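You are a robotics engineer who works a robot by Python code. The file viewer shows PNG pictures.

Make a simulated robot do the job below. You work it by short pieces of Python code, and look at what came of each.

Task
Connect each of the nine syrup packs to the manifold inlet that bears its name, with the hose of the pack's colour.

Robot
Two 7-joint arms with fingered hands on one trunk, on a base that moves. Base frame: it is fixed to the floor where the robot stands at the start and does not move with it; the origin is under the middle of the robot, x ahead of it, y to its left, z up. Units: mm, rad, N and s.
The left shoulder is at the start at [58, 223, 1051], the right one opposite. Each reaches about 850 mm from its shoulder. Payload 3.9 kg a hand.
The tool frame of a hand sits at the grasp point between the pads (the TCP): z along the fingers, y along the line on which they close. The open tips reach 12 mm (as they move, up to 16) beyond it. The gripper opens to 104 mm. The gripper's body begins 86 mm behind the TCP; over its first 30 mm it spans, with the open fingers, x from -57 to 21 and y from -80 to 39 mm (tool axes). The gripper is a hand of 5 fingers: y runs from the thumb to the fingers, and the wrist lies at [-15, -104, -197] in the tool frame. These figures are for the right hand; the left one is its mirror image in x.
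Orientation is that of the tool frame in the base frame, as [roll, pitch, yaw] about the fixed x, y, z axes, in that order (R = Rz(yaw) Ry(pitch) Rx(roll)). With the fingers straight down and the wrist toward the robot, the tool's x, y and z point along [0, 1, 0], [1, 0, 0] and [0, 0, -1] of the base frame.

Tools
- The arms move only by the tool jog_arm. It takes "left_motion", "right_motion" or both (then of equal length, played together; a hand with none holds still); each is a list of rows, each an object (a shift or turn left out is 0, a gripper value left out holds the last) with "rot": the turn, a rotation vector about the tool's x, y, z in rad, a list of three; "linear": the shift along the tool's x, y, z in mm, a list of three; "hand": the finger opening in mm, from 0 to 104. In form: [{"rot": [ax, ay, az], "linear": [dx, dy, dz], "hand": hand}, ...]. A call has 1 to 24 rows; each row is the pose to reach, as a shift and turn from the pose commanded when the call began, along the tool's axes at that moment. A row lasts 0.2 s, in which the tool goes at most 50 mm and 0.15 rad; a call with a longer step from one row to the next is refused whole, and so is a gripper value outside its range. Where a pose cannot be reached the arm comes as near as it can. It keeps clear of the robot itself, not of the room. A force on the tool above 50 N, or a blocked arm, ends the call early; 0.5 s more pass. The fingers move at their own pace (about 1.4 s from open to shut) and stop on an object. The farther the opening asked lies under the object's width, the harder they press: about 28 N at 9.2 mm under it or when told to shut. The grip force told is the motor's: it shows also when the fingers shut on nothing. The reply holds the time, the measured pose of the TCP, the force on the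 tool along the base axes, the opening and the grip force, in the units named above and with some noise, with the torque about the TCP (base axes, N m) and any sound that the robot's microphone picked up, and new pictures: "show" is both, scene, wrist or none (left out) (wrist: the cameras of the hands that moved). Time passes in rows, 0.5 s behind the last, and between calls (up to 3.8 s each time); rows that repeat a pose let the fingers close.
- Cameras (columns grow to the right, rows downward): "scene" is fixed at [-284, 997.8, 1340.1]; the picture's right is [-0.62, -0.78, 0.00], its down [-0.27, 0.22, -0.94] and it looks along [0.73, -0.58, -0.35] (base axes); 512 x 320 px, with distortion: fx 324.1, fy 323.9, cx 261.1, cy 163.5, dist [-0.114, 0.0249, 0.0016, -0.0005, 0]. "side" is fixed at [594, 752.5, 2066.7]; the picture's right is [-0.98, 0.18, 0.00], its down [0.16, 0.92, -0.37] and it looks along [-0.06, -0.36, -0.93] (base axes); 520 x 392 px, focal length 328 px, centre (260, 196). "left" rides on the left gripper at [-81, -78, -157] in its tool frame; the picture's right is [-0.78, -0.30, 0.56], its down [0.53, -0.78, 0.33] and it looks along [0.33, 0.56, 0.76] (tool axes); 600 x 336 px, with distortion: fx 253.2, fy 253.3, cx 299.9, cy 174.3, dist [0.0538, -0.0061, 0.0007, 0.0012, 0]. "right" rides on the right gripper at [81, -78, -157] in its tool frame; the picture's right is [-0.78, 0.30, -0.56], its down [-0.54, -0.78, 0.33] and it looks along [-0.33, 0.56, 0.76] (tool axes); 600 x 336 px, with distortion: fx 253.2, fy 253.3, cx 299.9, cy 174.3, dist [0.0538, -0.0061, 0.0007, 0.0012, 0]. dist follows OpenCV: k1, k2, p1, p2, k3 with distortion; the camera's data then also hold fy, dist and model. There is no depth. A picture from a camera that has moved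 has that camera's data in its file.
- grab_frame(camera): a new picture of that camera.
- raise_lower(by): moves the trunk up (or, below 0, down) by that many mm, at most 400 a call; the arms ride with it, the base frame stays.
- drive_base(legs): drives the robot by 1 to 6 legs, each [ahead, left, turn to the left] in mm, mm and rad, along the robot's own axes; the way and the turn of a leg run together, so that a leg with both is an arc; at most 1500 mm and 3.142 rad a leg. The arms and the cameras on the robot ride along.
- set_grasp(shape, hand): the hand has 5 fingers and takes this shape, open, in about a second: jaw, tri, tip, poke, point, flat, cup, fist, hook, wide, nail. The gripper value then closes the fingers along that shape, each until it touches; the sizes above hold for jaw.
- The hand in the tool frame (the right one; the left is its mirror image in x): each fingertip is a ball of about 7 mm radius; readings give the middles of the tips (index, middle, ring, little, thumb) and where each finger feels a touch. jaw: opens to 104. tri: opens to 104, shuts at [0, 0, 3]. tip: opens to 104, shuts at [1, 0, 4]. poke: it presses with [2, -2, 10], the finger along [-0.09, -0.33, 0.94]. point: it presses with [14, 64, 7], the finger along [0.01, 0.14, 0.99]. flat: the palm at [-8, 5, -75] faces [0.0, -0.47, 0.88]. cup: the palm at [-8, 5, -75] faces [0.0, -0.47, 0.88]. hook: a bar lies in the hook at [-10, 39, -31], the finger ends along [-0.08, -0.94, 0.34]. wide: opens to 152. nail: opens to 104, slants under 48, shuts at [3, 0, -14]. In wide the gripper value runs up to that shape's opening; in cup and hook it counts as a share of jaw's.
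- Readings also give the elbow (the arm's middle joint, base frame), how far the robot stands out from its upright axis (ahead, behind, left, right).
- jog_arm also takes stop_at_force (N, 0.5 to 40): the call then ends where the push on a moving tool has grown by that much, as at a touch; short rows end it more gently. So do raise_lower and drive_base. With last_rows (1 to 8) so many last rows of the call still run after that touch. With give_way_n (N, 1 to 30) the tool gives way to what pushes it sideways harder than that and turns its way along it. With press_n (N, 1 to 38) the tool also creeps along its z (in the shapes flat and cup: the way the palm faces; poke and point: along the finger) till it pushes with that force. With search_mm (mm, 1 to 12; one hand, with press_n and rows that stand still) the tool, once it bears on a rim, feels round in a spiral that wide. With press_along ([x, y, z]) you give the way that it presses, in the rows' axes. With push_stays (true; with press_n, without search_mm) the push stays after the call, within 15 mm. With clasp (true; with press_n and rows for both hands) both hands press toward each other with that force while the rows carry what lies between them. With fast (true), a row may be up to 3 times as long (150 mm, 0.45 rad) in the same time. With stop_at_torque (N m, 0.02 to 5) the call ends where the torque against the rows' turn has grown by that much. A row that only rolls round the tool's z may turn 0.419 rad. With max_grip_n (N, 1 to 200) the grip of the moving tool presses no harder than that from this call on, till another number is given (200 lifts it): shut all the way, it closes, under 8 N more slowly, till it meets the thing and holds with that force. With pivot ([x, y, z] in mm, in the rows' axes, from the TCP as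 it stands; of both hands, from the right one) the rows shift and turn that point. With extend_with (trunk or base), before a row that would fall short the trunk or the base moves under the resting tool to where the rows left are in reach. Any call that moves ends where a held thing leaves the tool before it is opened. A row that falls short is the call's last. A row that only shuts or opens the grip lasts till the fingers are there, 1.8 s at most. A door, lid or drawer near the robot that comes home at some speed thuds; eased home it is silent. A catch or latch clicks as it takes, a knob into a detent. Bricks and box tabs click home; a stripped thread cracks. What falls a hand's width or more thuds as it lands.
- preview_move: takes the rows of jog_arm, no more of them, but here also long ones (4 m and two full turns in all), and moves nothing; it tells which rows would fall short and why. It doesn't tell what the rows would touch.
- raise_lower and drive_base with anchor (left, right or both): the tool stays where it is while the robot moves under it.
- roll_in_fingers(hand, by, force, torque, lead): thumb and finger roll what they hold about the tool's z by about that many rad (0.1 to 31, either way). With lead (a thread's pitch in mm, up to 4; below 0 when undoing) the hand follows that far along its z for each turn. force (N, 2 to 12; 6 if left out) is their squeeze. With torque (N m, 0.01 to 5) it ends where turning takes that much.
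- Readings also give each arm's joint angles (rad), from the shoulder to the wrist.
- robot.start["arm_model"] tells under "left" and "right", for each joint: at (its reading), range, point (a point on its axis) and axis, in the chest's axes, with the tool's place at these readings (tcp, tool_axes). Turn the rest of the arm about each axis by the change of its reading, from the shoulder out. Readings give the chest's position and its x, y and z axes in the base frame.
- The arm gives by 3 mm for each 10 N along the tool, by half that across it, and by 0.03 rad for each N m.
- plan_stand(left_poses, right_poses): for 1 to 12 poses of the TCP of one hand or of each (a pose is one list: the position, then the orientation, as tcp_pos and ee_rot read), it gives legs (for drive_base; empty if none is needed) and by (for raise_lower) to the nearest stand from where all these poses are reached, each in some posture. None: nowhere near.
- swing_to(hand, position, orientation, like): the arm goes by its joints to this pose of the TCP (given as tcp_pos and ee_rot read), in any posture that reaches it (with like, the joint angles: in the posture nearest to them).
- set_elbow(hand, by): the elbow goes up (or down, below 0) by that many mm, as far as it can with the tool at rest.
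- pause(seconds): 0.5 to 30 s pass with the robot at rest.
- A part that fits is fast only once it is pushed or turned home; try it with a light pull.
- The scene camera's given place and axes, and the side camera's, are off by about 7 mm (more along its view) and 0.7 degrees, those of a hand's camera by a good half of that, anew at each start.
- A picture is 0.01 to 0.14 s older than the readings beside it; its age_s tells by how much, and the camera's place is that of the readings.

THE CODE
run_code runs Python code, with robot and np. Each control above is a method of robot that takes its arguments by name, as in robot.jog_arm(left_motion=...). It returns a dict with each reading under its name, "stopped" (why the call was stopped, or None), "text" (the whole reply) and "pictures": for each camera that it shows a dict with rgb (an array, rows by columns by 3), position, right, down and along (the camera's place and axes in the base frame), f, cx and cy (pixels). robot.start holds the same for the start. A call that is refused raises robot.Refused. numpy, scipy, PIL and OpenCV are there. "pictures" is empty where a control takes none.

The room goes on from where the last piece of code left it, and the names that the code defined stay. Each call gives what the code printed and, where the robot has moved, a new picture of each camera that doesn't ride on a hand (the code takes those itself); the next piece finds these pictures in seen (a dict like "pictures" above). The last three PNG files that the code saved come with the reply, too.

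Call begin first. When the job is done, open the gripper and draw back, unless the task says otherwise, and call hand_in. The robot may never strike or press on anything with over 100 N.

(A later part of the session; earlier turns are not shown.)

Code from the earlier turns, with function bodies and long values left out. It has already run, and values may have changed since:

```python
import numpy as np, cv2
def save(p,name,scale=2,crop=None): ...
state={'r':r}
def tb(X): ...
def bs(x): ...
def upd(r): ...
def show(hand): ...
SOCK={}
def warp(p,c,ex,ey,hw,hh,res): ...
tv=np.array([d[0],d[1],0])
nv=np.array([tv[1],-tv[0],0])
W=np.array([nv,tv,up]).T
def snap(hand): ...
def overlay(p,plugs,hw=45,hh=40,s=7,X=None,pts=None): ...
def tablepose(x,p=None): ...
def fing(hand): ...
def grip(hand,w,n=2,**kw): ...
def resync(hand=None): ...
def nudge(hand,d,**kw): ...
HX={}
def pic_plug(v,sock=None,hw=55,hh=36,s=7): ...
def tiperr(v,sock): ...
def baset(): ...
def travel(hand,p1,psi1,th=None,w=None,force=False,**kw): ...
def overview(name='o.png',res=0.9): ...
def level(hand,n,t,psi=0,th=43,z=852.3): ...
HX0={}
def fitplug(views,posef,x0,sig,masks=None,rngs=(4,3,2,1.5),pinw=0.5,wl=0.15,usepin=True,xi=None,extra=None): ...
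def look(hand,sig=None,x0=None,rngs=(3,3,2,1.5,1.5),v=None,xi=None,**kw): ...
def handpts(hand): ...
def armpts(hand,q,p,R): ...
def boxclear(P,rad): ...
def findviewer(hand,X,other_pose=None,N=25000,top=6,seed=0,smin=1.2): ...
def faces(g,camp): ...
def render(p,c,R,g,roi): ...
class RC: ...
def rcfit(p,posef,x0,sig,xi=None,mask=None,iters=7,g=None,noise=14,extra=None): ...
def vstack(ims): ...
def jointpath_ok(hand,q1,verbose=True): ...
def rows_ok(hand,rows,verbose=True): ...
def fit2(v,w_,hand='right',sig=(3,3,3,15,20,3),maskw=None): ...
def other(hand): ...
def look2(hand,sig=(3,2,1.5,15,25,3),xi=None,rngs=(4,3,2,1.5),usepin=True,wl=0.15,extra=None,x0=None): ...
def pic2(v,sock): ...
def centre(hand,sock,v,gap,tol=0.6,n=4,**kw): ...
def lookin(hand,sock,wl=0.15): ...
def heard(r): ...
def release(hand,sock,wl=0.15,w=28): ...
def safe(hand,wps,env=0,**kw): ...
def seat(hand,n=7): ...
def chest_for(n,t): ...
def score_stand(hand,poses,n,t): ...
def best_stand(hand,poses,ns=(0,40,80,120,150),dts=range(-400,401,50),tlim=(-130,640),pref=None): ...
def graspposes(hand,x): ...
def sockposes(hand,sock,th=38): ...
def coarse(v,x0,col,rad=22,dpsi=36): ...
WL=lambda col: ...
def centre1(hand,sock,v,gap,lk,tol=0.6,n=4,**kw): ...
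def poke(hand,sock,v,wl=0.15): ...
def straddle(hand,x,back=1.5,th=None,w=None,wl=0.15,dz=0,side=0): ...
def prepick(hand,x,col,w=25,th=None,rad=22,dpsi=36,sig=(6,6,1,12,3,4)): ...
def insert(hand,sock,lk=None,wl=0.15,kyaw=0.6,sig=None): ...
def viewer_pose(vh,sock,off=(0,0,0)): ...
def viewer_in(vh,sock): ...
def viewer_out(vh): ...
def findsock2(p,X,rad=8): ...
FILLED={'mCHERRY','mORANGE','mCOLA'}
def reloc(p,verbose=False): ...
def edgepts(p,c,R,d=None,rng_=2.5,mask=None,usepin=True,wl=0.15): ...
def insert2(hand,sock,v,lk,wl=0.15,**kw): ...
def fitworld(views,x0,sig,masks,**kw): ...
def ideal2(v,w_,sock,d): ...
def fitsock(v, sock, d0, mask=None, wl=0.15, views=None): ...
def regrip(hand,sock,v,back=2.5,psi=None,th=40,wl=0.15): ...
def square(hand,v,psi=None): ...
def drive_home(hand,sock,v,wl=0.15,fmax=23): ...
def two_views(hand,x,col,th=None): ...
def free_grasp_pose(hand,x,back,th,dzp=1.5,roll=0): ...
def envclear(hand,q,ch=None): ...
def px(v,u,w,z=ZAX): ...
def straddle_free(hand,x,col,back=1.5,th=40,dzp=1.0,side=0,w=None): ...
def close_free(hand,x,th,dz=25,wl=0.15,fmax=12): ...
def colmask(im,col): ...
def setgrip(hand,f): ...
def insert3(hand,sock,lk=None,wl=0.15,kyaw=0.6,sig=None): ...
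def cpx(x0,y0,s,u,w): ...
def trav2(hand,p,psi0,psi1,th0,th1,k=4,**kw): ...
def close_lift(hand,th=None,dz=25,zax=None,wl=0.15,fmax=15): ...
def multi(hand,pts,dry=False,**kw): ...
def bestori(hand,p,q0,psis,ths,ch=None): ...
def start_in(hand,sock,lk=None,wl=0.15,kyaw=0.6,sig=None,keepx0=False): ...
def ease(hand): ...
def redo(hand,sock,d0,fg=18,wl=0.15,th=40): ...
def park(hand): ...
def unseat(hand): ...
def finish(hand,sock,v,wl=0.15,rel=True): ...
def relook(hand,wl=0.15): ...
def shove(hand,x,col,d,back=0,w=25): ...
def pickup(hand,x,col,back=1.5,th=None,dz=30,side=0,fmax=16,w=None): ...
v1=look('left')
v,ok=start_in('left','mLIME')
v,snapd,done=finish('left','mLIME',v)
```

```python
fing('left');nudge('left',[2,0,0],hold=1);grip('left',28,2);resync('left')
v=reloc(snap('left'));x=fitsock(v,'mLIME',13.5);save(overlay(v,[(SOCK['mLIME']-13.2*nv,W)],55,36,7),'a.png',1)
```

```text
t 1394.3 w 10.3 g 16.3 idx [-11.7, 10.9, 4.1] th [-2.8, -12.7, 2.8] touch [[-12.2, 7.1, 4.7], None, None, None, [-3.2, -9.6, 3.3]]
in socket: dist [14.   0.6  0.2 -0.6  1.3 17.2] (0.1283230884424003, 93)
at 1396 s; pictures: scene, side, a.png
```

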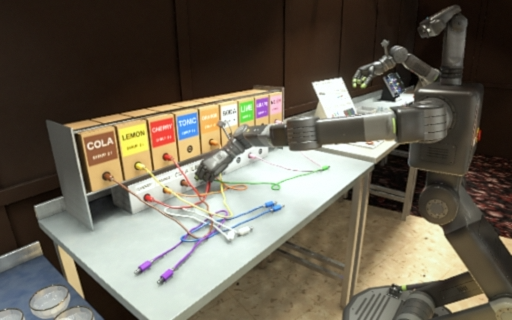

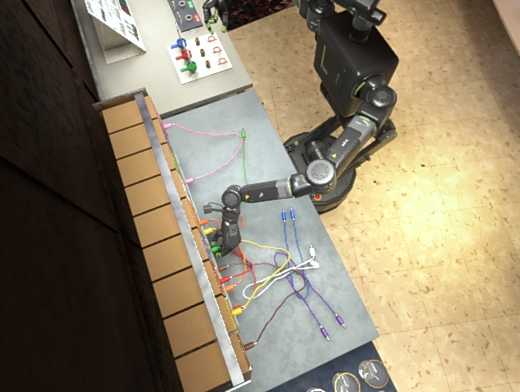

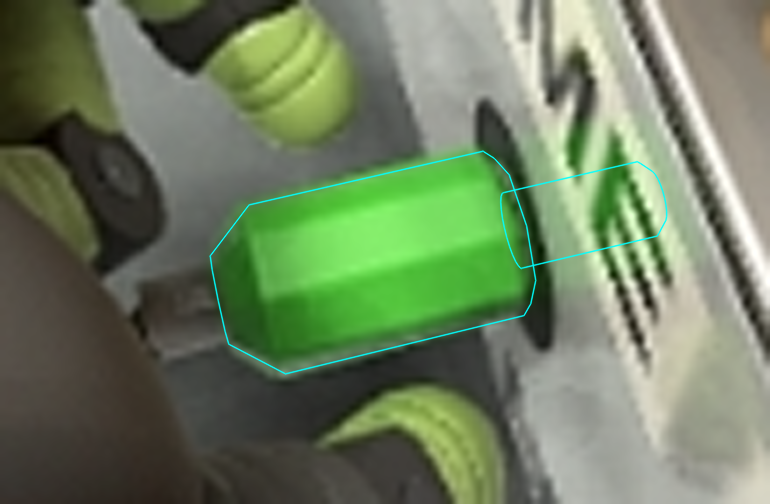

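```python
nudge('left',[-12,0,28],step=8);nudge('left',[-35,0,25],step=15)
multi('left',[(640,304,965,-5,40),(580,290,1000,-45,40)],step=20);park('left');overview('b.png');print(len(FILLED))
x,v=prepick('left',[515,-128,-100],'green')
save(overlay(v,[tablepose(x)],80,60,6),'a.png',1)
```

```text
check: err 0.000 margin 0.39 minJ4 1.50 clear (106, 'rack') qend [1.7, 1.54, -1.7, 2.05, 0.91, -0.82, 1.81]
11
left tcp [ 502.8 -101.2  904.4] q [1.412, 0.806, -1.693, 2.124, 0.675, -0.653, 1.761] elbow [ 336.8  338.  1099.5] F [-1.  -0.3  0.5] w 23.6 g 0.2 t 1409.5
coarse [   0.9  518.5 -132.5 -104. ]
plug [ 518.9 -131.7  847.1 -105.9   -0.3   -0.9] [ 0.1 96. ] sd [0.3 0.4 0.9 1.1 2.2 3.6]
at 1410 s; pictures: scene, side, b.png, a.png
```

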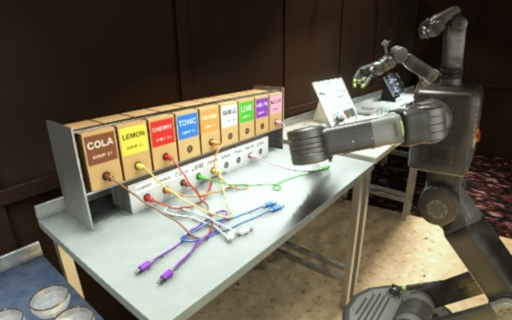

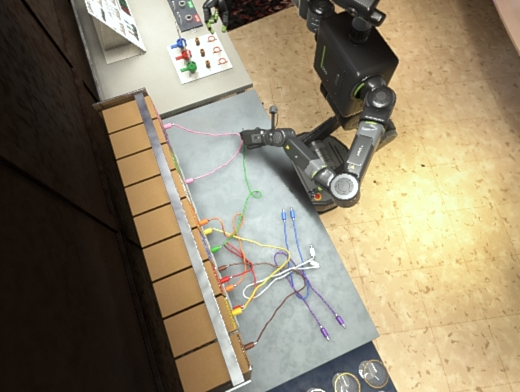

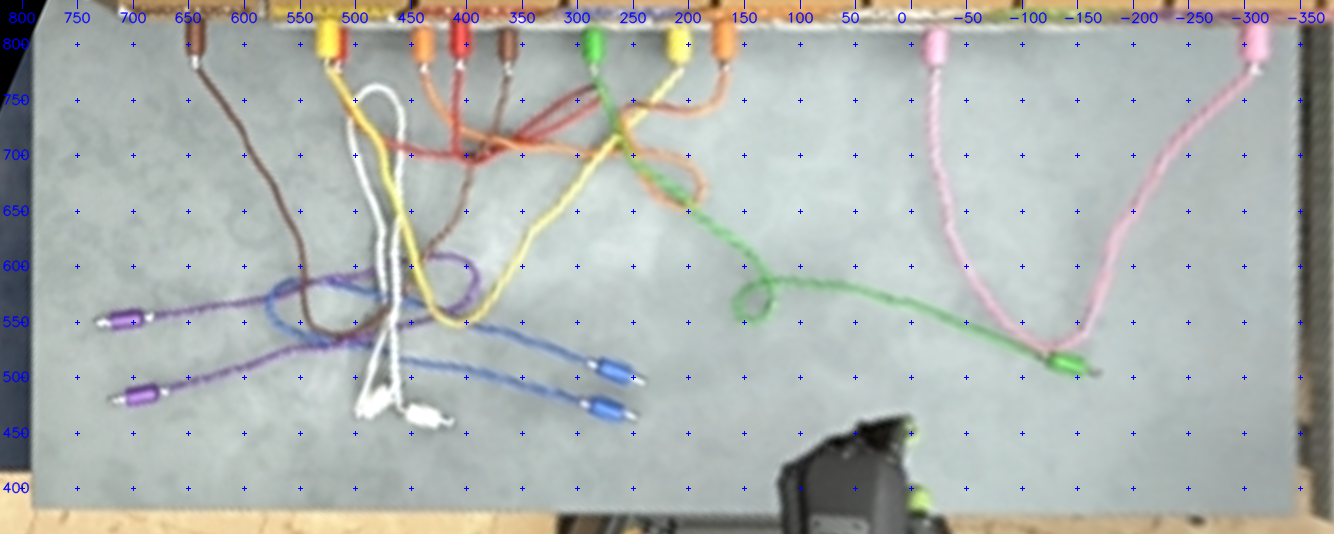

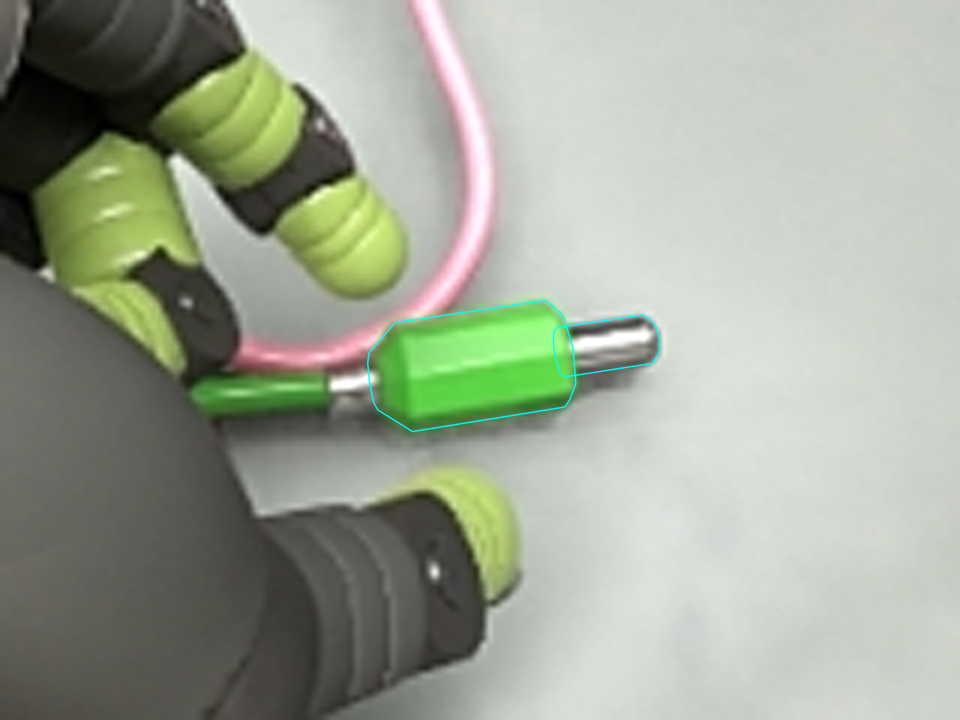

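```python
x,v,ok=shove('left',x,'green',-16,back=-2);save(overlay(v,[tablepose(x)],70,50,6),'b.png',1)
if ok: print(pickup('left',x,'green',th=39,back=2,dz=40))
```

```text
plug [ 519.5 -132.7  847.1 -106.2   -0.5   -1. ] [ 0.1 89. ] sd [0.1 0.2 0.3 0.8 1.6 2. ]
corr [ -1.   -0.6 -13.8]
left tcp [ 518.8 -132.2  857.4] q [1.356, 0.675, -1.749, 1.923, 0.698, -0.499, 1.637] elbow [ 362.1  308.7 1078.8] F [ 0.5  0.5 -0.2] w 23.6 g 0.0 t 1413.3
t 1413.3 w 23.6 g 0.0 idx [0.1, 19.2, 4.4] th [0.1, -20.4, 2.9] touch None
left tcp [ 498.  -124.3  857.1] q [1.316, 0.717, -1.724, 1.998, 0.639, -0.538, 1.663] elbow [ 349.5  318.8 1070.9] F [-0.4 -0.1  0.4] w 23.6 g 0.1 t 1415.3
coarse [   0.   517.7 -116.7 -134.2]
plug [ 519.3 -119.   847.1 -146.1   -0.1    0. ] [ 0.4 10. ] sd [1.  0.8 0.5 1.8 1.5 3. ]
plug [ 516.5 -119.8  847.1 -146.7   -0.1   -0.1] [ 0.3 36. ] sd [0.4 0.3 0.3 1.6 2.  2. ]
corr [ -2.4  -1.5 -14.1]
STOPPED: stopped in row 9 (left hand): the force on the tool changed by as much as was asked; the commanded pose now lies on the row's line, as far along as the tool got
left tcp [ 520.2 -118.3  851.7] q [1.777, 0.36, -2.354, 1.438, 0.082, 0.592, 2.218] elbow [ 413.7  220.8 1185.8] F [-0.6  0.6  1.3] w 22.4 g 0.0 t 1422.7
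t 1422.7 w 22.4 g 0.0 idx [0.1, 19.2, 4.4] th [0.1, -19.6, 3.1] touch [None, None, None, None, [4.9, -22.4, 12.1]]
seat z 851.7 F [-0.6 -0.1  2. ] [None, None, None, None, [4.9, -22.4, 12.1]]
t 1424.5 w 0.0 g 15.8 idx [-2.9, 1.9, 3.1] th [1.3, -6.3, 3.3] touch None
tool z 852.5278068383442 tcp z 851.8
ns 0 inhand [ 0.8 -0.8 -2.3  7.   1.2  0. ] fit 0.37 28 | tip [ 495.3 -137.   847.7] yaw -139.6 pitch 0.1
ns 0 inhand [ 0.7 -0.7 -2.3  9.1  1.2  0. ] fit 0.31 29 | tip [ 496.1 -137.9  847.7] yaw -137.4 pitch 0.2
t 1426.2 w 0.0 g 15.5 idx [-2.9, 1.9, 3.1] th [1.2, -6.5, 2.3] touch None
ns 0 inhand [ 2.6 -0.3 -2.3 19.7  2.4 -0. ] fit 0.07 28 | tip [ 500.1 -144.6  887. ] yaw -126.9 pitch 1.4
False
at 1426 s; pictures: scene, side, b.png, a.png
```

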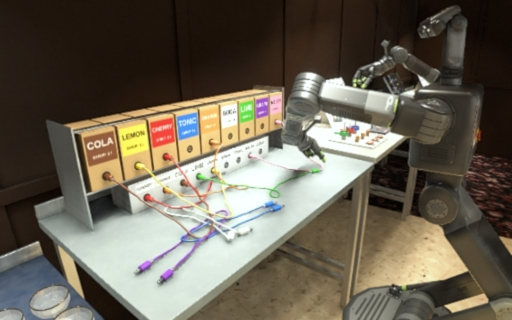

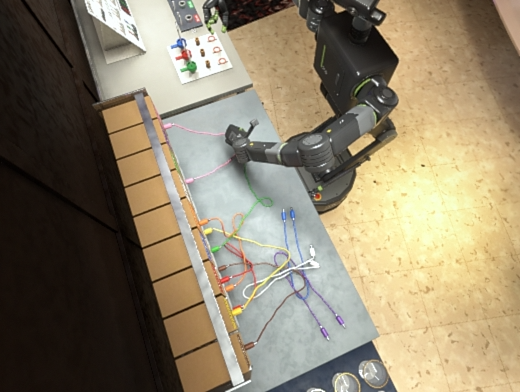

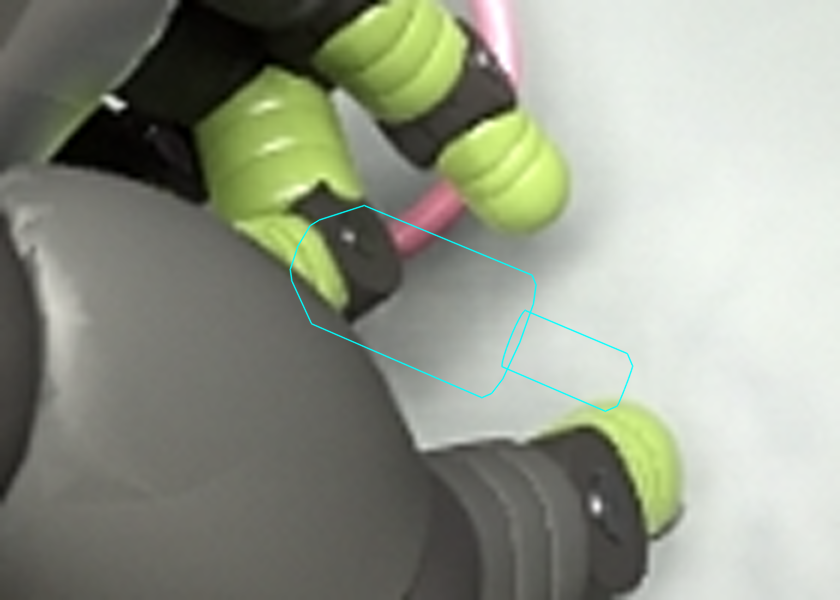

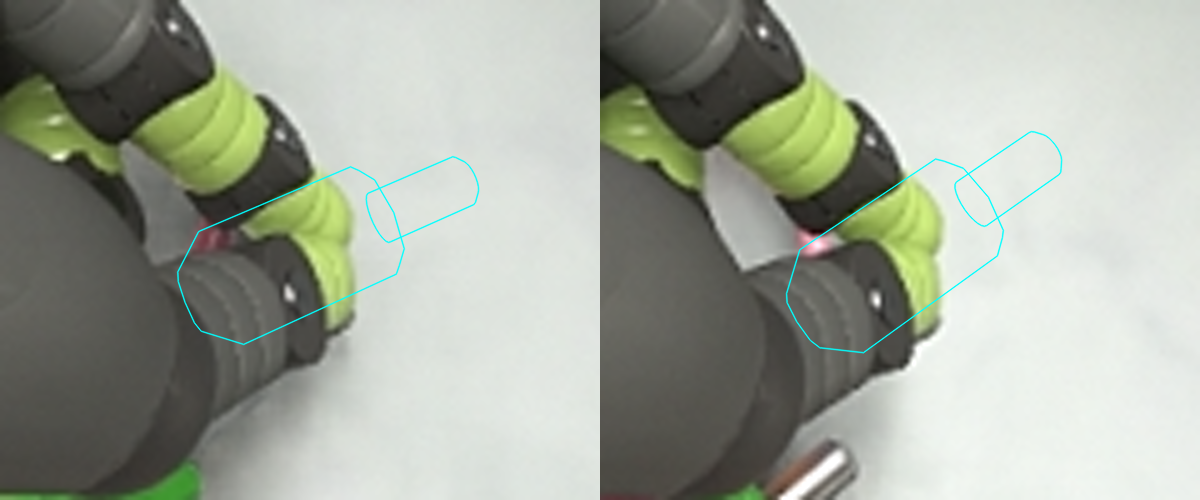

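```python
_coarse0=coarse
def coarse(v,x0,col,rad=22,dpsi=36):
    res=0.5;hw=rad+26;im=warp(v,bs(x0[:3]),-tv,-nv,hw,hw,res);m=colmask(im,col)
    xs=np.arange(-26,26.01,res);T_,N_=np.meshgrid(-xs,-xs);best=(-9,)
    for ps in np.arange(-dpsi,dpsi+1,4)+x0[3]:
        c,s=np.cos(np.radians(ps)),np.sin(np.radians(ps));al=N_*c+T_*s;la=-N_*s+T_*c
        ins=(al<13.5)&(al>-15)&(np.abs(la)<8.5);out=(al<19)&(al>-15)&(np.abs(la)<13)&~ins
        T=(ins/ins.sum()-0.6*out/out.sum()).astype(np.float32);M=cv2.matchTemplate(m,T,cv2.TM_CCORR);_,mx,_,(i,j)=cv2.minMaxLoc(M)
        if mx>best[0]:best=(mx,x0[0]+rad-j*res,x0[1]+rad-i*res,ps)
    print('coarse',np.round(best,2))
    if best[0]<0.33: save(v,'a.png',2);raise RuntimeError('plug not found')
    return np.array([best[1],best[2],x0[2],best[3],0,0])
grip('left',25,2);resync('left');nudge('left',[0,0,40])
travel('left',bs([505,-110,930]),-106,th=39);show('left')
if state['r']['left_joint angles'][5]>-0.4:
    upd(robot.set_elbow(hand='left',by=-120));resync('left');show('left')
park('left');show('left');overview('b.png')
```

```text
left tcp [ 503.2 -110.7  929.9] q [2.035, 0.574, -2.349, 2.089, 0.302, -0.307, 2.498] elbow [ 370.3  282.7 1253.7] F [-0.  -0.5 -0.1] w 25.4 g 0.0 t 1430.2
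left tcp [ 503.3 -110.9  930.2] q [1.571, 0.77, -1.784, 2.084, 0.88, -0.571, 1.623] elbow [ 349.3  331.6 1138.4] F [0.3 0.3 0.4] w 25.4 g 0.1 t 1431.8
left tcp [ 512.5  166.2 1168.7] q [1.899, 1.435, -1.314, 2.047, 1.735, -1.114, 1.101] elbow [ 163.9  438.2 1175. ] F [ 0.  -0.3  0.8] w 25.4 g 0.1 t 1436.7
at 1437 s; pictures: scene, side, b.png
```

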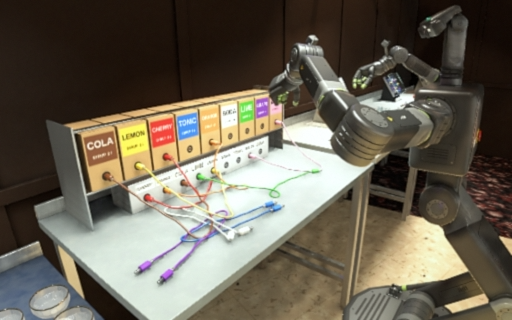

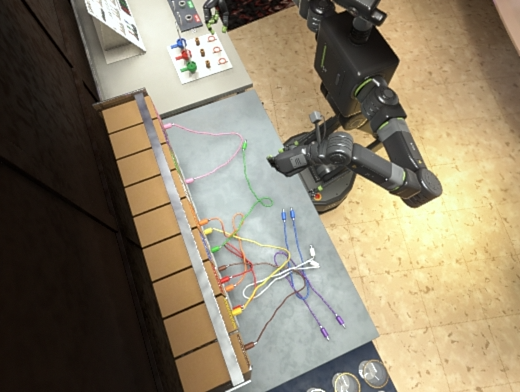

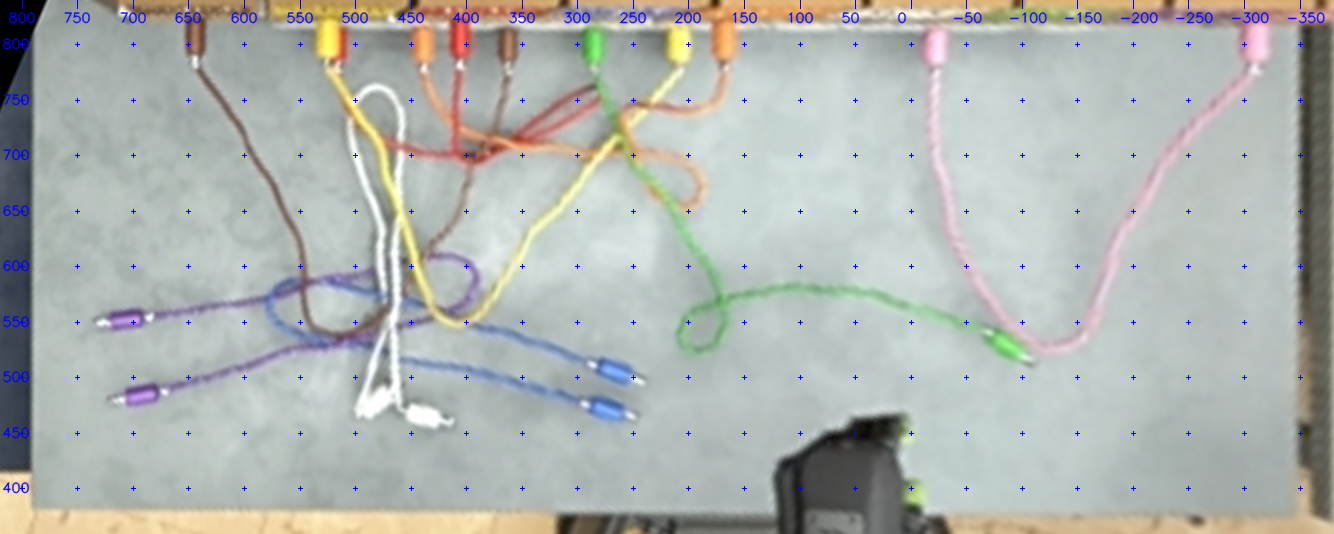

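```python
travel('left',bs([540,-20,960]),-120,th=39,w=25);show('left')
ez=tb(np.array(state['r']['left_elbow']))[2] if 'left_elbow' in state['r'] else None;print(ez)
if ez and ez>1090: upd(robot.set_elbow(hand='left',by=float(1070-ez)));resync('left');show('left')
x,v=prepick('left',[533,-77,-125],'green')
save(overlay(v,[tablepose(x)],80,60,6),'a.png',1)
```

```text
left tcp [539.2 -21.4 958.9] q [1.511, 0.942, -1.578, 1.831, 1.904, -0.66, 0.382] elbow [ 314.6  373.7 1128.5] F [0.5 0.5 0. ] w 25.4 g 0.1 t 1439.7
1128.5
left tcp [539.2 -21.3 959. ] q [1.178, 0.897, -1.136, 1.831, 1.696, -0.876, 0.456] elbow [ 304.   361.5 1068.7] F [-0.1  0.6  0.5] w 25.4 g 0.0 t 1441.1
left tcp [534.3 -47.2 903.2] q [1.079, 0.803, -1.161, 1.742, 1.714, -0.836, 0.291] elbow [ 313.5  341.7 1034.8] F [ 0.5 -1.   0.8] w 25.4 g 0.1 t 1442.2
coarse [   0.7  535.5  -77.5 -125. ]
plug [ 535.9  -77.9  847.7 -126.     0.1    0.9] [  0.1 102. ] sd [0.2 0.5 0.9 1.  2.2 3.6]
at 1442 s; pictures: scene, side, a.png
```

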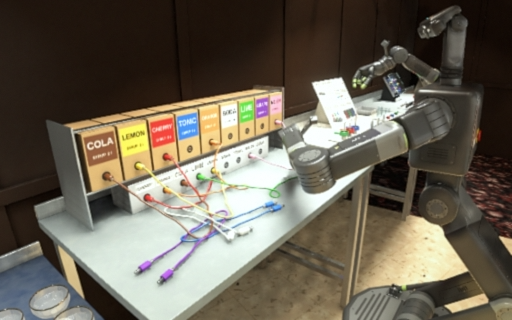

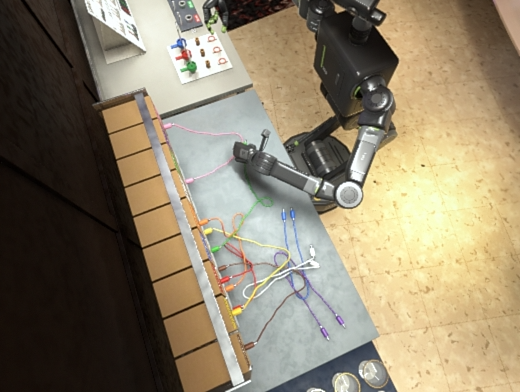

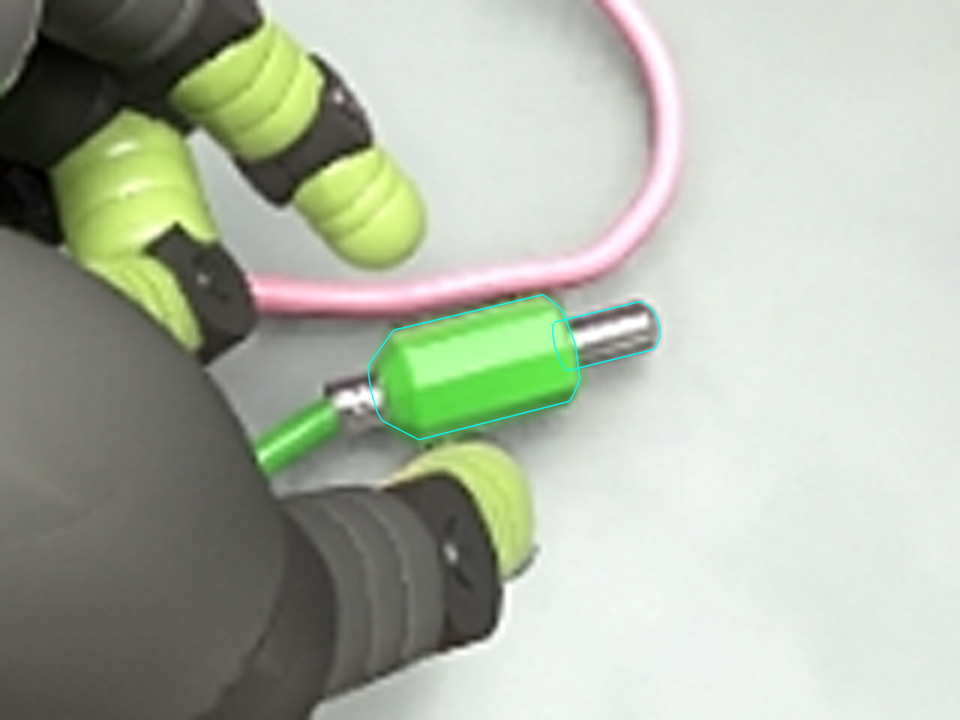

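```python
x,v,ok=shove('left',x,'green',-11,back=0);save(overlay(v,[tablepose(x)],70,50,6),'b.png',1)
```

```text
plug [ 534.8  -77.2  847.7 -125.3   -0.1    0.7] [ 0.1 84. ] sd [0.1 0.2 0.3 0.7 1.6 1.9]
corr [ -2.1   0.7 -14.3]
left tcp [537.1 -75.3 857. ] q [1.019, 0.712, -1.199, 1.67, 1.632, -0.771, 0.276] elbow [ 322.9  316.5 1013.6] F [-0.2 -0.3  0.4] w 25.4 g 0.1 t 1446.4
t 1446.4 w 25.4 g 0.1 idx [-0.1, 20.0, 4.5] th [0.1, -19.6, 3.3] touch None
left tcp [523.4 -65.7 857.3] q [0.998, 0.763, -1.194, 1.731, 1.625, -0.761, 0.288] elbow [ 309.8  330.4 1013.8] F [ 0.2  0.7 -0.1] w 25.3 g 0.1 t 1448.2
coarse [   0.6  527.2  -68.5 -137.3]
plug [ 527.   -67.7  847.6 -140.8   -0.3   -0. ] [  0.1 107. ] sd [0.2 0.2 0.5 0.7 1.4 2.9]
at 1449 s; pictures: scene, side, b.png
```

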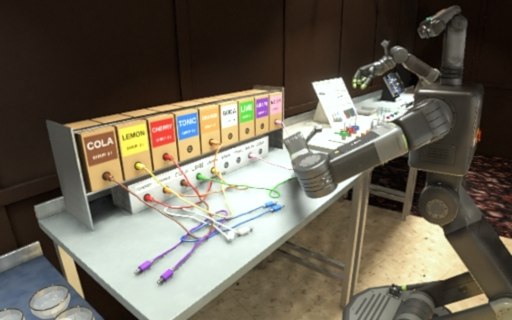

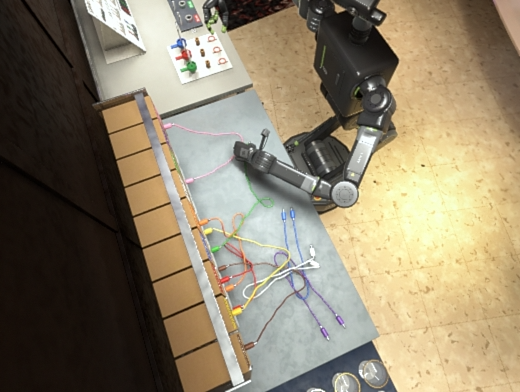

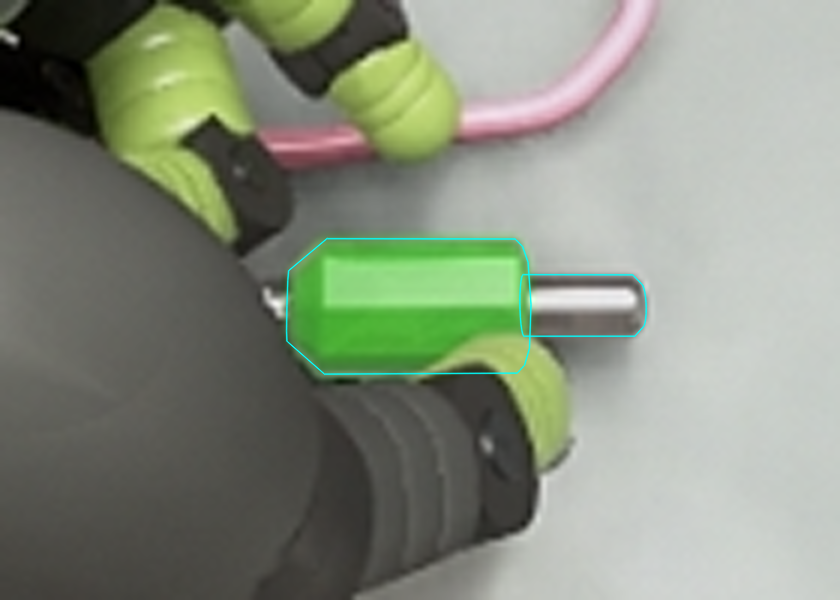

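```python
ok=pickup('left',x,'green',th=39,back=2,dz=40,side=-1.5);print(ok)
if ok:
    multi('left',[(510,-100,1000,-120,40),(490,-150,1050,-110,40)],step=10,hold=1,stop_at_force=3);fing('left');show('left');overview('b.png')
```

```text
plug [ 527.6  -67.4  847.5 -140.9   -0.6    0.2] [  0.1 123. ] sd [0.1 0.2 0.3 0.7 1.5 1.9]
corr [  0.   -0.4 -13.4]
left tcp [529.9 -63.4 854.7] q [1.04, 0.637, -1.159, 1.492, 1.861, -1.009, -0.12] elbow [ 337.8  298.4 1008.7] F [-0.3  1.1 -0.6] w 25.3 g 0.0 t 1453.1
t 1453.1 w 25.3 g 0.0 idx [-0.1, 20.0, 4.5] th [0.1, -19.6, 3.3] touch None
seat z 853.3 F [ 0.5 -0.2  1.4] [None, None, None, None, [5.8, -22.4, 11.7]]
t 1457.0 w 14.0 g 7.8 idx [-1.2, 13.7, 4.0] th [-0.3, -12.7, 3.6] touch [[0.2, 8.9, 4.3], None, None, None, [-0.9, -8.3, 3.3]]
tool z 851.897594080188 tcp z 852.5
ns 0 inhand [ 3.1  0.6 -1.6 -2.2  1.  -0.1] fit 0.06 95 | tip [504.2 -84.9 847.6] yaw -143.0 pitch -0.0
ns 0 inhand [ 3.   0.5 -1.5 -2.1  1.  -0.1] fit 0.07 95 | tip [504.2 -84.8 847.7] yaw -143.0 pitch -0.0
t 1458.5 w 14.0 g 7.3 idx [-1.2, 13.7, 4.0] th [-0.9, -13.9, 2.8] touch [[0.9, 8.7, 3.4], None, None, None, [-1.4, -7.6, 2.3]]
ns 0 inhand [ 2.9  0.4 -1.4 -1.6  1.1  0. ] fit 0.07 97 | tip [503.7 -85.3 886.5] yaw -142.5 pitch 0.0
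True
check: err 0.000 margin 0.42 minJ4 1.70 clear (131, 'table') qend [1.43, 0.65, -1.21, 2.09, 1.22, -1.0, 1.36]
t 1466.7 w 14.1 g 7.3 idx [-1.2, 13.7, 4.0] th [-0.4, -12.9, 2.8] touch [[0.5, 9.7, 2.1], None, None, None, [-0.5, -7.5, 2.9]]
left tcp [ 490.  -150.2 1050. ] q [1.426, 0.644, -1.203, 2.091, 1.215, -1.007, 1.354] elbow [ 371.6  302.3 1103.4] F [-0.3  0.4 -0.8] w 14.1 g 7.3 t 1466.7
at 1467 s; pictures: scene, side, a.png, b.png
```

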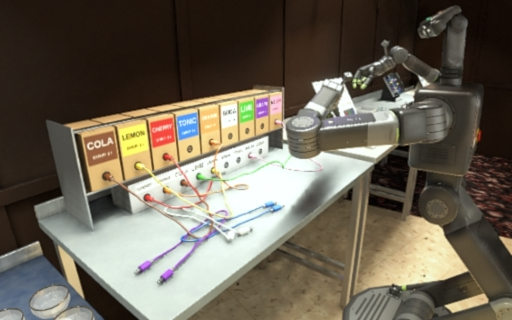

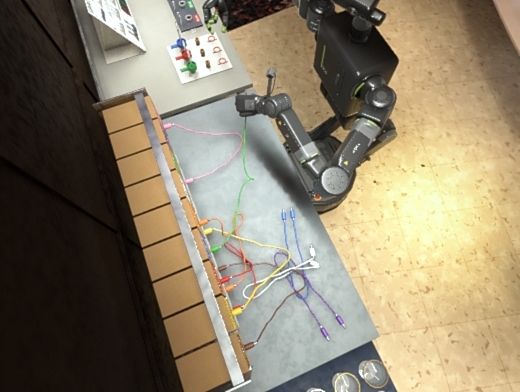

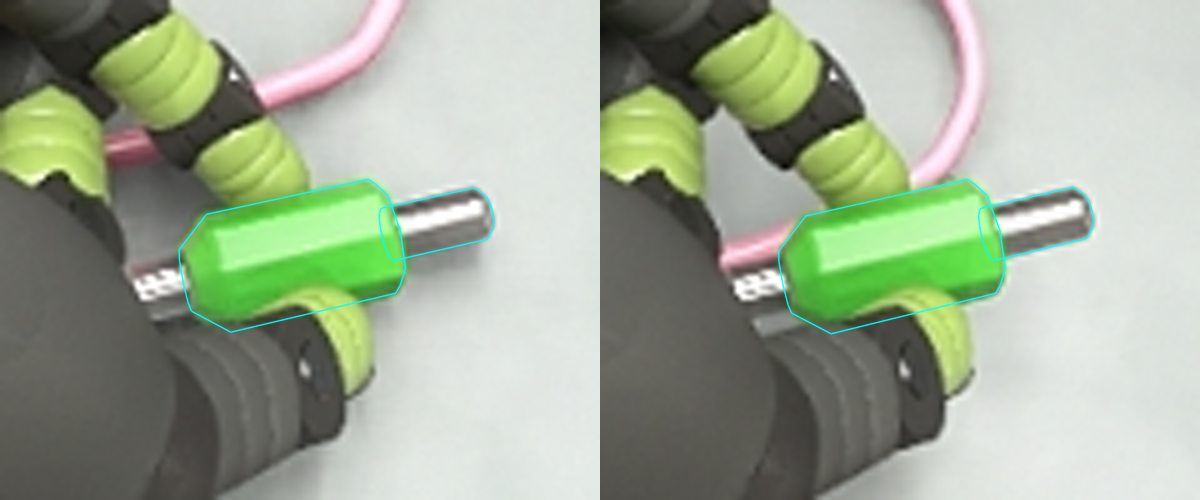

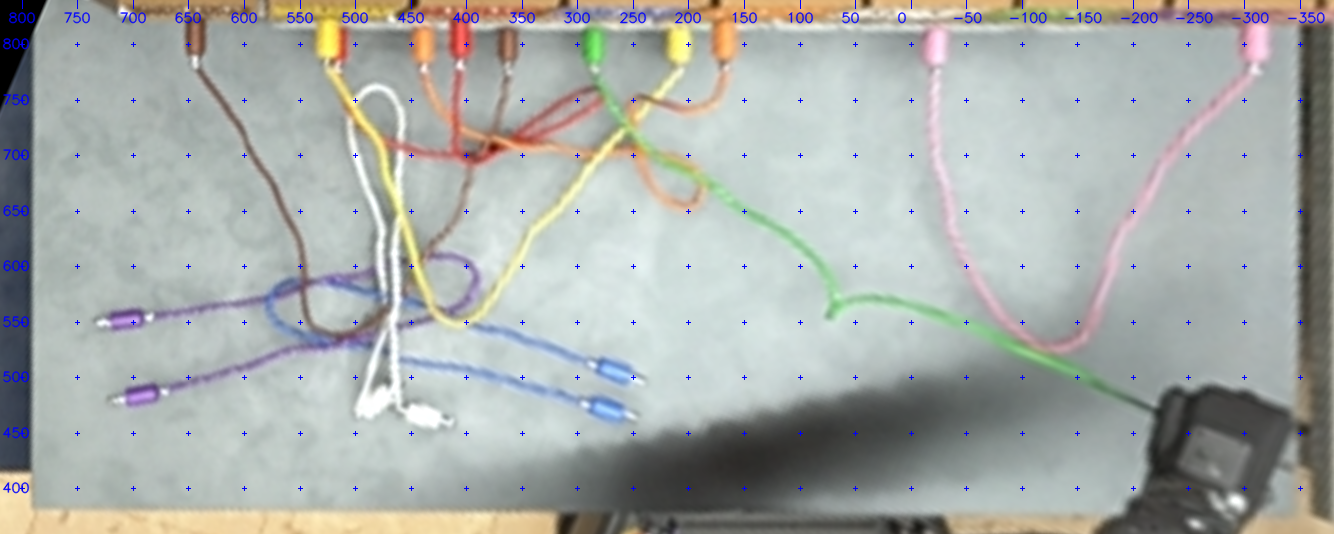

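```python
multi('left',[(480,-180,1055,-110,40)],step=5,hold=2,stop_at_force=2.5);show('left')
multi('left',[(560,-110,1020,-70,40),(660,-40,1000,-25,40),(725,15,998,0,39)],step=12,hold=1);fing('left');overview('b.png')
v=relook('left')
print([round(float(score_stand('left',sockposes('left','pLIME',th),*baset()[:2])),2) for th in (34,38,44)])
```

```text
check: err 0.000 margin 0.43 minJ4 2.09 clear (197, 'table') qend [1.44, 0.56, -1.22, 2.09, 1.16, -1.04, 1.45]
left tcp [ 480.6 -179.1 1056. ] q [1.442, 0.553, -1.213, 2.087, 1.15, -1.047, 1.443] elbow [ 389.7  277.7 1106.4] F [-0.4  0.2  0.3] w 14.1 g 7.6 t 1468.7
check: err 0.000 margin 0.05 minJ4 1.30 clear (105, 'rack') qend [1.43, 0.2, -1.29, 1.3, 0.4, -1.96, 2.59]
t 1475.7 w 15.1 g 7.5 idx [-1.0, 13.0, 3.8] th [-0.8, -13.8, 1.9] touch [[0.4, 9.3, 3.4], None, None, None, [-1.3, -8.5, 2.5]]
ns 5 inhand [ 3.1  0.4 -1.3 -1.6  5.6  0. ] fit 0.07 100 | tip [759.7  15.2 995.4] yaw -1.8 pitch 4.7
[0.2, 0.25, 0.26]
at 1476 s; pictures: scene, side, b.png
```

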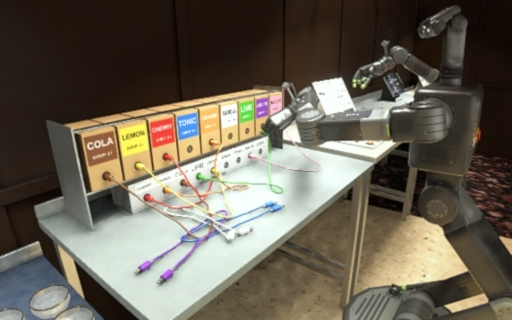

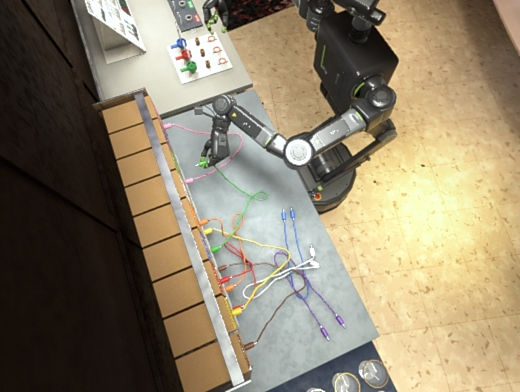

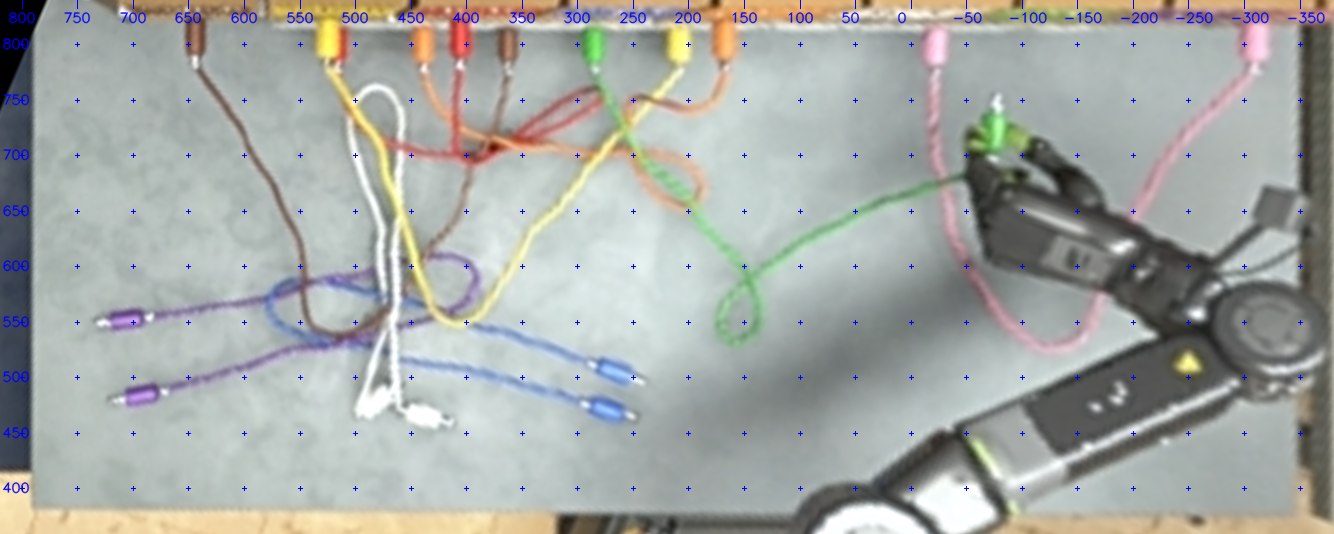

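```python
v,ok=start_in('left','pLIME');print(ok)
if ok:
    v,snapd,done=finish('left','pLIME',v)
    if done: multi('left',[(680,10,1060,-30,40)],step=20);park('left');overview('b.png')
```

```text
check: err 0.000 margin 0.09 minJ4 0.67 clear (26, 'rack') qend [1.53, -0.03, -1.29, 0.67, 0.44, -1.67, 2.38]
ns 3 inhand [ 3.1  0.3 -1.3 -2.2  7.2  0.1] fit 0.11 99 | tip [804.1  19.  993.5] yaw -1.4 pitch 1.3
  err [12.8  0.4  0.8]
ns 3 inhand [ 3.1  0.4 -1.3 -1.8  6.4  0. ] fit 0.09 93 | tip [813.   20.5 993.5] yaw -1.0 pitch 0.5
  err [ 3.9 -1.1  0.9]
ns 2 inhand [ 3.1  0.4 -1.3 -2.2  7.2  0.1] fit 0.09 99 | tip [811.9  18.8 994.8] yaw -1.3 pitch 1.3
  err [ 5.   0.6 -0.5]
ns 4 inhand [ 3.1  0.4 -1.3 -2.3  7.4  0.1] fit 0.09 100 | tip [810.6  19.2 995.6] yaw -1.5 pitch 1.5
  err [ 6.3  0.2 -1.2]
ns 3 inhand [ 3.5 -0.2 -1.3 -2.6  6.2  0.1] fit 0.09 93 | tip [813.   19.8 992.5] yaw -1.7 pitch 0.4
STOPPED: stopped in row 9 (left hand): the force on the tool changed by as much as was asked; the commanded pose now lies on the row's line, as far along as the tool got
left tcp [785.4  18.9 997.7] q [1.506, 0.021, -1.267, 0.82, 0.414, -1.761, 2.402] elbow [ 430.   107.3 1117.3] F [-2.2  0.2  0.2] w 11.7 g 10.2 t 1483.7
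ns 1 inhand [ 2.8 -0.1 -1.3 -1.6  6.4  0.1] fit 0.1 55 | tip [817.5  18.4 994.4] yaw -0.8 pitch 0.6
tip err [-0.6  1.  -0.1] centre err [28.6  0.6  0.2]
False
at 1484 s; pictures: scene, side, a.png
```

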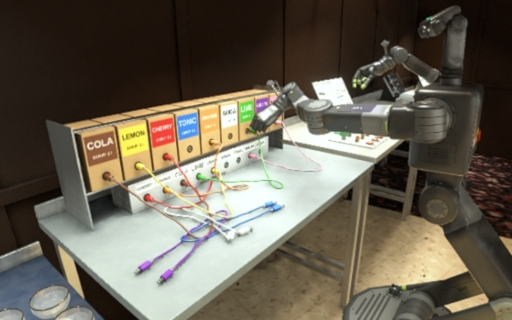

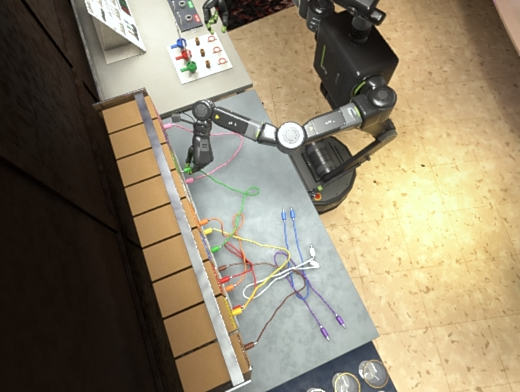

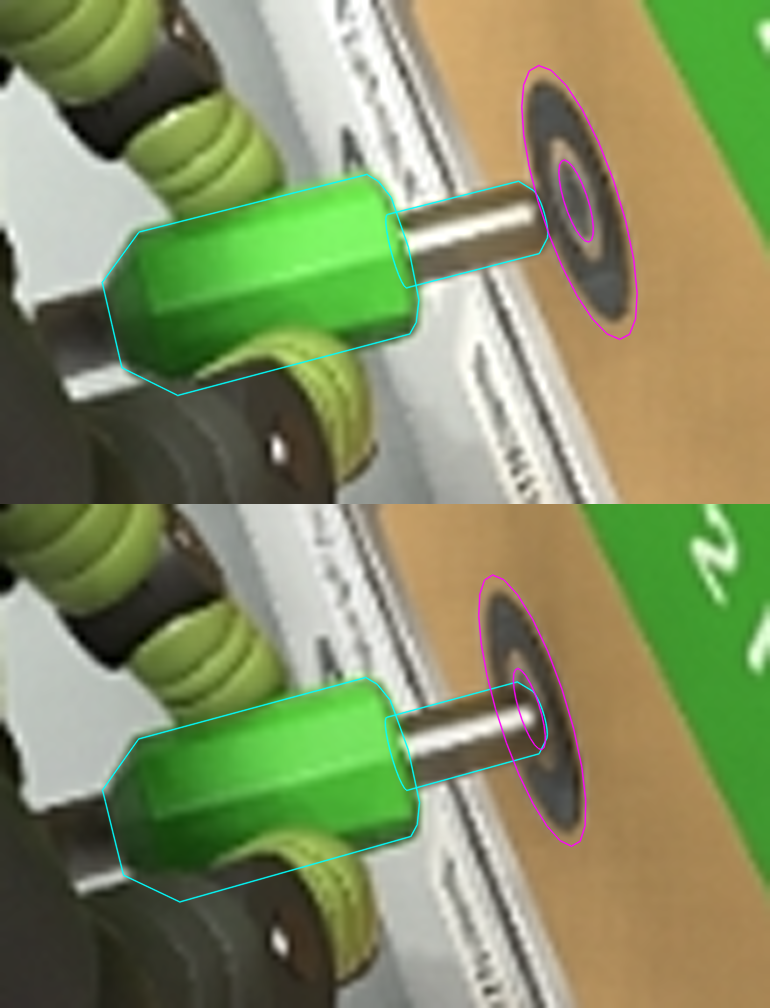

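```python
def retry(hand,sock,v,offs,wl=0.15):
    for o in offs:
        e=tiperr(v,sock)
        nudge(hand,[-4,0,0],step=2);nudge(hand,[0,e[1]+o[0],e[2]+o[1]],step=2,hold=2)
        v=look(hand,x0=HX[hand].copy(),wl=wl);e=tiperr(v,sock);print('  err',e)
        d=e[1:]+np.array(o)
        r=nudge(hand,[e[0]+4,d[0]*0.6,d[1]*0.6],step=1,stop_at_force=2.5);show(hand)
        v=look(hand,x0=HX[hand].copy(),sig=(2,1,.4,4,1.5,1),rngs=(3,2,1.5,1.5),usepin=False,wl=wl);e=tiperr(v,sock);print('tip err',e)
        if e[0]<-2 and np.hypot(e[1],e[2])<3.5: return v,True
    return v,False
v,ok=retry('left','pLIME',v,[(0,0),(0.7,-1.3),(-0.7,1.3)]);print(ok);save(pic_plug(v,'pLIME'),'b.png',1)
if ok:
    v,snapd,done=finish('left','pLIME',v)
    if done: multi('left',[(680,10,1060,-30,40)],step=20);park('left');overview('b.png')
```

```text
ns 1 inhand [ 3.7 -0.2 -1.3  0.7  9.3  0.2] fit 0.12 98 | tip [814.8  20.5 996.5] yaw 1.5 pitch 3.4
  err [ 2.2 -1.1 -2.2]
STOPPED: stopped in row 7 (left hand): the force on the tool changed by as much as was asked; the commanded pose now lies on the row's line, as far along as the tool got
left tcp [785.6  18.6 998.4] q [1.503, 0.024, -1.264, 0.826, 0.41, -1.761, 2.402] elbow [ 430.   104.7 1119.7] F [ 0.3 -0.1 -0.6] w 13.7 g 9.3 t 1487.5
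ns 2 inhand [ 3.  -0.1 -1.3 -1.6  9.1  0.2] fit 0.16 56 | tip [818.4  19.6 995. ] yaw -0.7 pitch 3.3
tip err [-1.5 -0.2 -0.7]
ns 3 inhand [ 3.1 -0.2 -1.3 -1.9  9.2  0.3] fit 0.09 95 | tip [813.7  20.4 993.6] yaw -1.1 pitch 3.4
  err [ 3.2 -1.   0.8]
left tcp [787.1  21.7 995.9] q [1.501, 0.017, -1.26, 0.801, 0.403, -1.745, 2.395] elbow [ 428.4  106.5 1118.6] F [-0.5 -1.   0.7] w 14.7 g 7.0 t 1491.2
ns 1 inhand [ 2.7 -0.3 -1.3 -2.2  9.2  0.4] fit 0.17 55 | tip [820.6  19.8 993.5] yaw -1.4 pitch 3.4
tip err [-3.6 -0.4  0.8]
True
  in: inhand [ 2.5 -0.2 -1.2 -2.4  4.7 -0.1] fit 0.18 55 centre err [25.1 -0.6 -0.5] yaw -1.5 pitch -1.3 F [-1.6 -0.1 -0.4] g 7.5
  !! off target 3.6 0.002
  in: inhand [ 3.4  0.4 -1.2 -1.1  5.5 -0.2] fit 0.13 57 centre err [22.   0.1 -0.1] yaw -0.2 pitch -0.4 F [-3.   0.7 -0.4] g 15.7
     tips x -1.5 -2.2
  in: inhand [ 3.4  0.3 -1.2 -2.7  8.5  0.1] fit 0.19 56 centre err [21.6  0.1  1.1] yaw -0.1 pitch 2.6 F [-1.5 -0.1 -0.7] g 15.7
  !! off target 4.5 0.004
  in: inhand [ 3.9  0.7 -1.1 -5.5  9.4 -0.4] fit 0.27 58 centre err [17.  -0.4  1.3] yaw -2.7 pitch 3.4 F [-4.8  0.8 -1.6] g 15.7
     tips x -3.0 -2.2
  !! off target 5.7 0.005
  in: inhand [ 3.3  0.9 -1.2 -6.9  6.2 -0.1] fit 0.19 58 centre err [18.9 -1.3  0.2] yaw -3.8 pitch 0.4 F [-10.3   1.5  -3.1] g 16.5
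     tips x -5.3 -2.2
  !! off target 8.1 0.007
  in: inhand [ 2.2  1.  -1.2 -6.9  6.1 -0.2] fit 0.18 56 centre err [18.8 -1.1  0.2] yaw -3.7 pitch 0.2 F [-14.8   2.   -2.9] g 16.2
     tips x -6.9 -2.2
  in: inhand [ 0.7  1.3 -1.3 -6.3  5.5 -0.4] fit 0.16 54 centre err [16.3 -0.8 -0. ] yaw -3.1 pitch -0.4 F [-17.    2.1  -2.7] g 15.9
     tips x -6.9 -2.5
  !! off target 4.5 0.003
  in: inhand [-3.   1.1 -1.3 -5.3  1.2 -0.5] fit 0.24 44 centre err [17.3 -0.3 -1.3] yaw -2.1 pitch -4.5 F [-12.1   1.9  -0.7] g 16.3
     tips x -5.4 3.0
!! force or slip limit
snap False
  !! off target 7.0 0.009
in socket: dist [18.3 -0.3 -0.1  2.5  0.3 -0.3] (0.13283104984138988, 82)
regrip move [-7.2  1.3 -2.5]
regrip move [ 1.5 -0.3  2. ]
t 1511.4 w 13.3 g 18.1 idx [-0.3, 11.7, 3.3] th [0.2, -14.0, 1.4] touch [[-0.5, 7.7, 4.0], None, None, None, [-0.5, -8.3, 1.2]]
  in: inhand [ 1.2 -0.9 -0.  -0.5 -1.2 -0.2] fit 0.06 53 centre err [18.6  0.9 -0.4] yaw 2.5 pitch -1.2 F [ 0.6  1.6 -0.2] g 18.1
  in: inhand [ 1.2 -0.9 -0.  -0.5 -1.3 -0.3] fit 0.07 53 centre err [18.6  0.9 -0.4] yaw 2.5 pitch -1.3 F [ 0.6  1.6 -0.2] g 18.1
  in: inhand [ 0.2 -1.  -0.  -2.4  0.  -0. ] fit 0.08 51 centre err [18.6  0.3  0. ] yaw 0.6 pitch -0.0 F [-4.7  0.5  0.2] g 17.9
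     tips x -0.3 0.7
  !! off target 3.8 0.007
  in: inhand [-0.3 -0.9 -0.  -1.8 -3.7  0.1] fit 0.08 51 centre err [18.2  0.4 -1.3] yaw 1.1 pitch -3.9 F [-8.9  0.7  0.1] g 17.8
     tips x -0.3 0.7
  !! off target 5.7 0.008
  in: inhand [-0.5 -1.  -0.1 -3.7 -3.4  0.6] fit 0.25 50 centre err [15.5 -0.5 -1.2] yaw -0.6 pitch -3.5 F [-12.3   0.7   0.3] g 18.1
     tips x -0.3 1.9
  >> heard: snap
  !! off target 4.4 0.007
  in: inhand [-0.  -0.5 -0.1 -0.8 -2.3 -0.5] fit 0.11 52 centre err [13.5  0.8 -0.5] yaw 2.1 pitch -2.4 F [-9.9  0.3  0.4] g 18.2
     tips x -0.3 0.1
snap True
  in: inhand [ 5.2 -0.1  0.1 -7.6  2.7  0.1] fit 0.16 61 centre err [13.7 -1.   0.7] yaw -4.4 pitch 2.6 F [3.5 0.6 0. ] g 18.4
pull test [3.5 0.6 0. ] held
t 1527.1 w 27.9 g 0.2 idx [-0.3, 21.2, 3.4] th [0.6, -20.9, 3.3] touch None
done True
check: err 0.000 margin 0.11 minJ4 1.35 clear (130, 'rack') qend [1.55, 0.53, -1.33, 1.8, 0.63, -1.72, 2.37]
  !! off target 4.2 0.008
at 1535 s; pictures: scene, side, a.png, b.png
```

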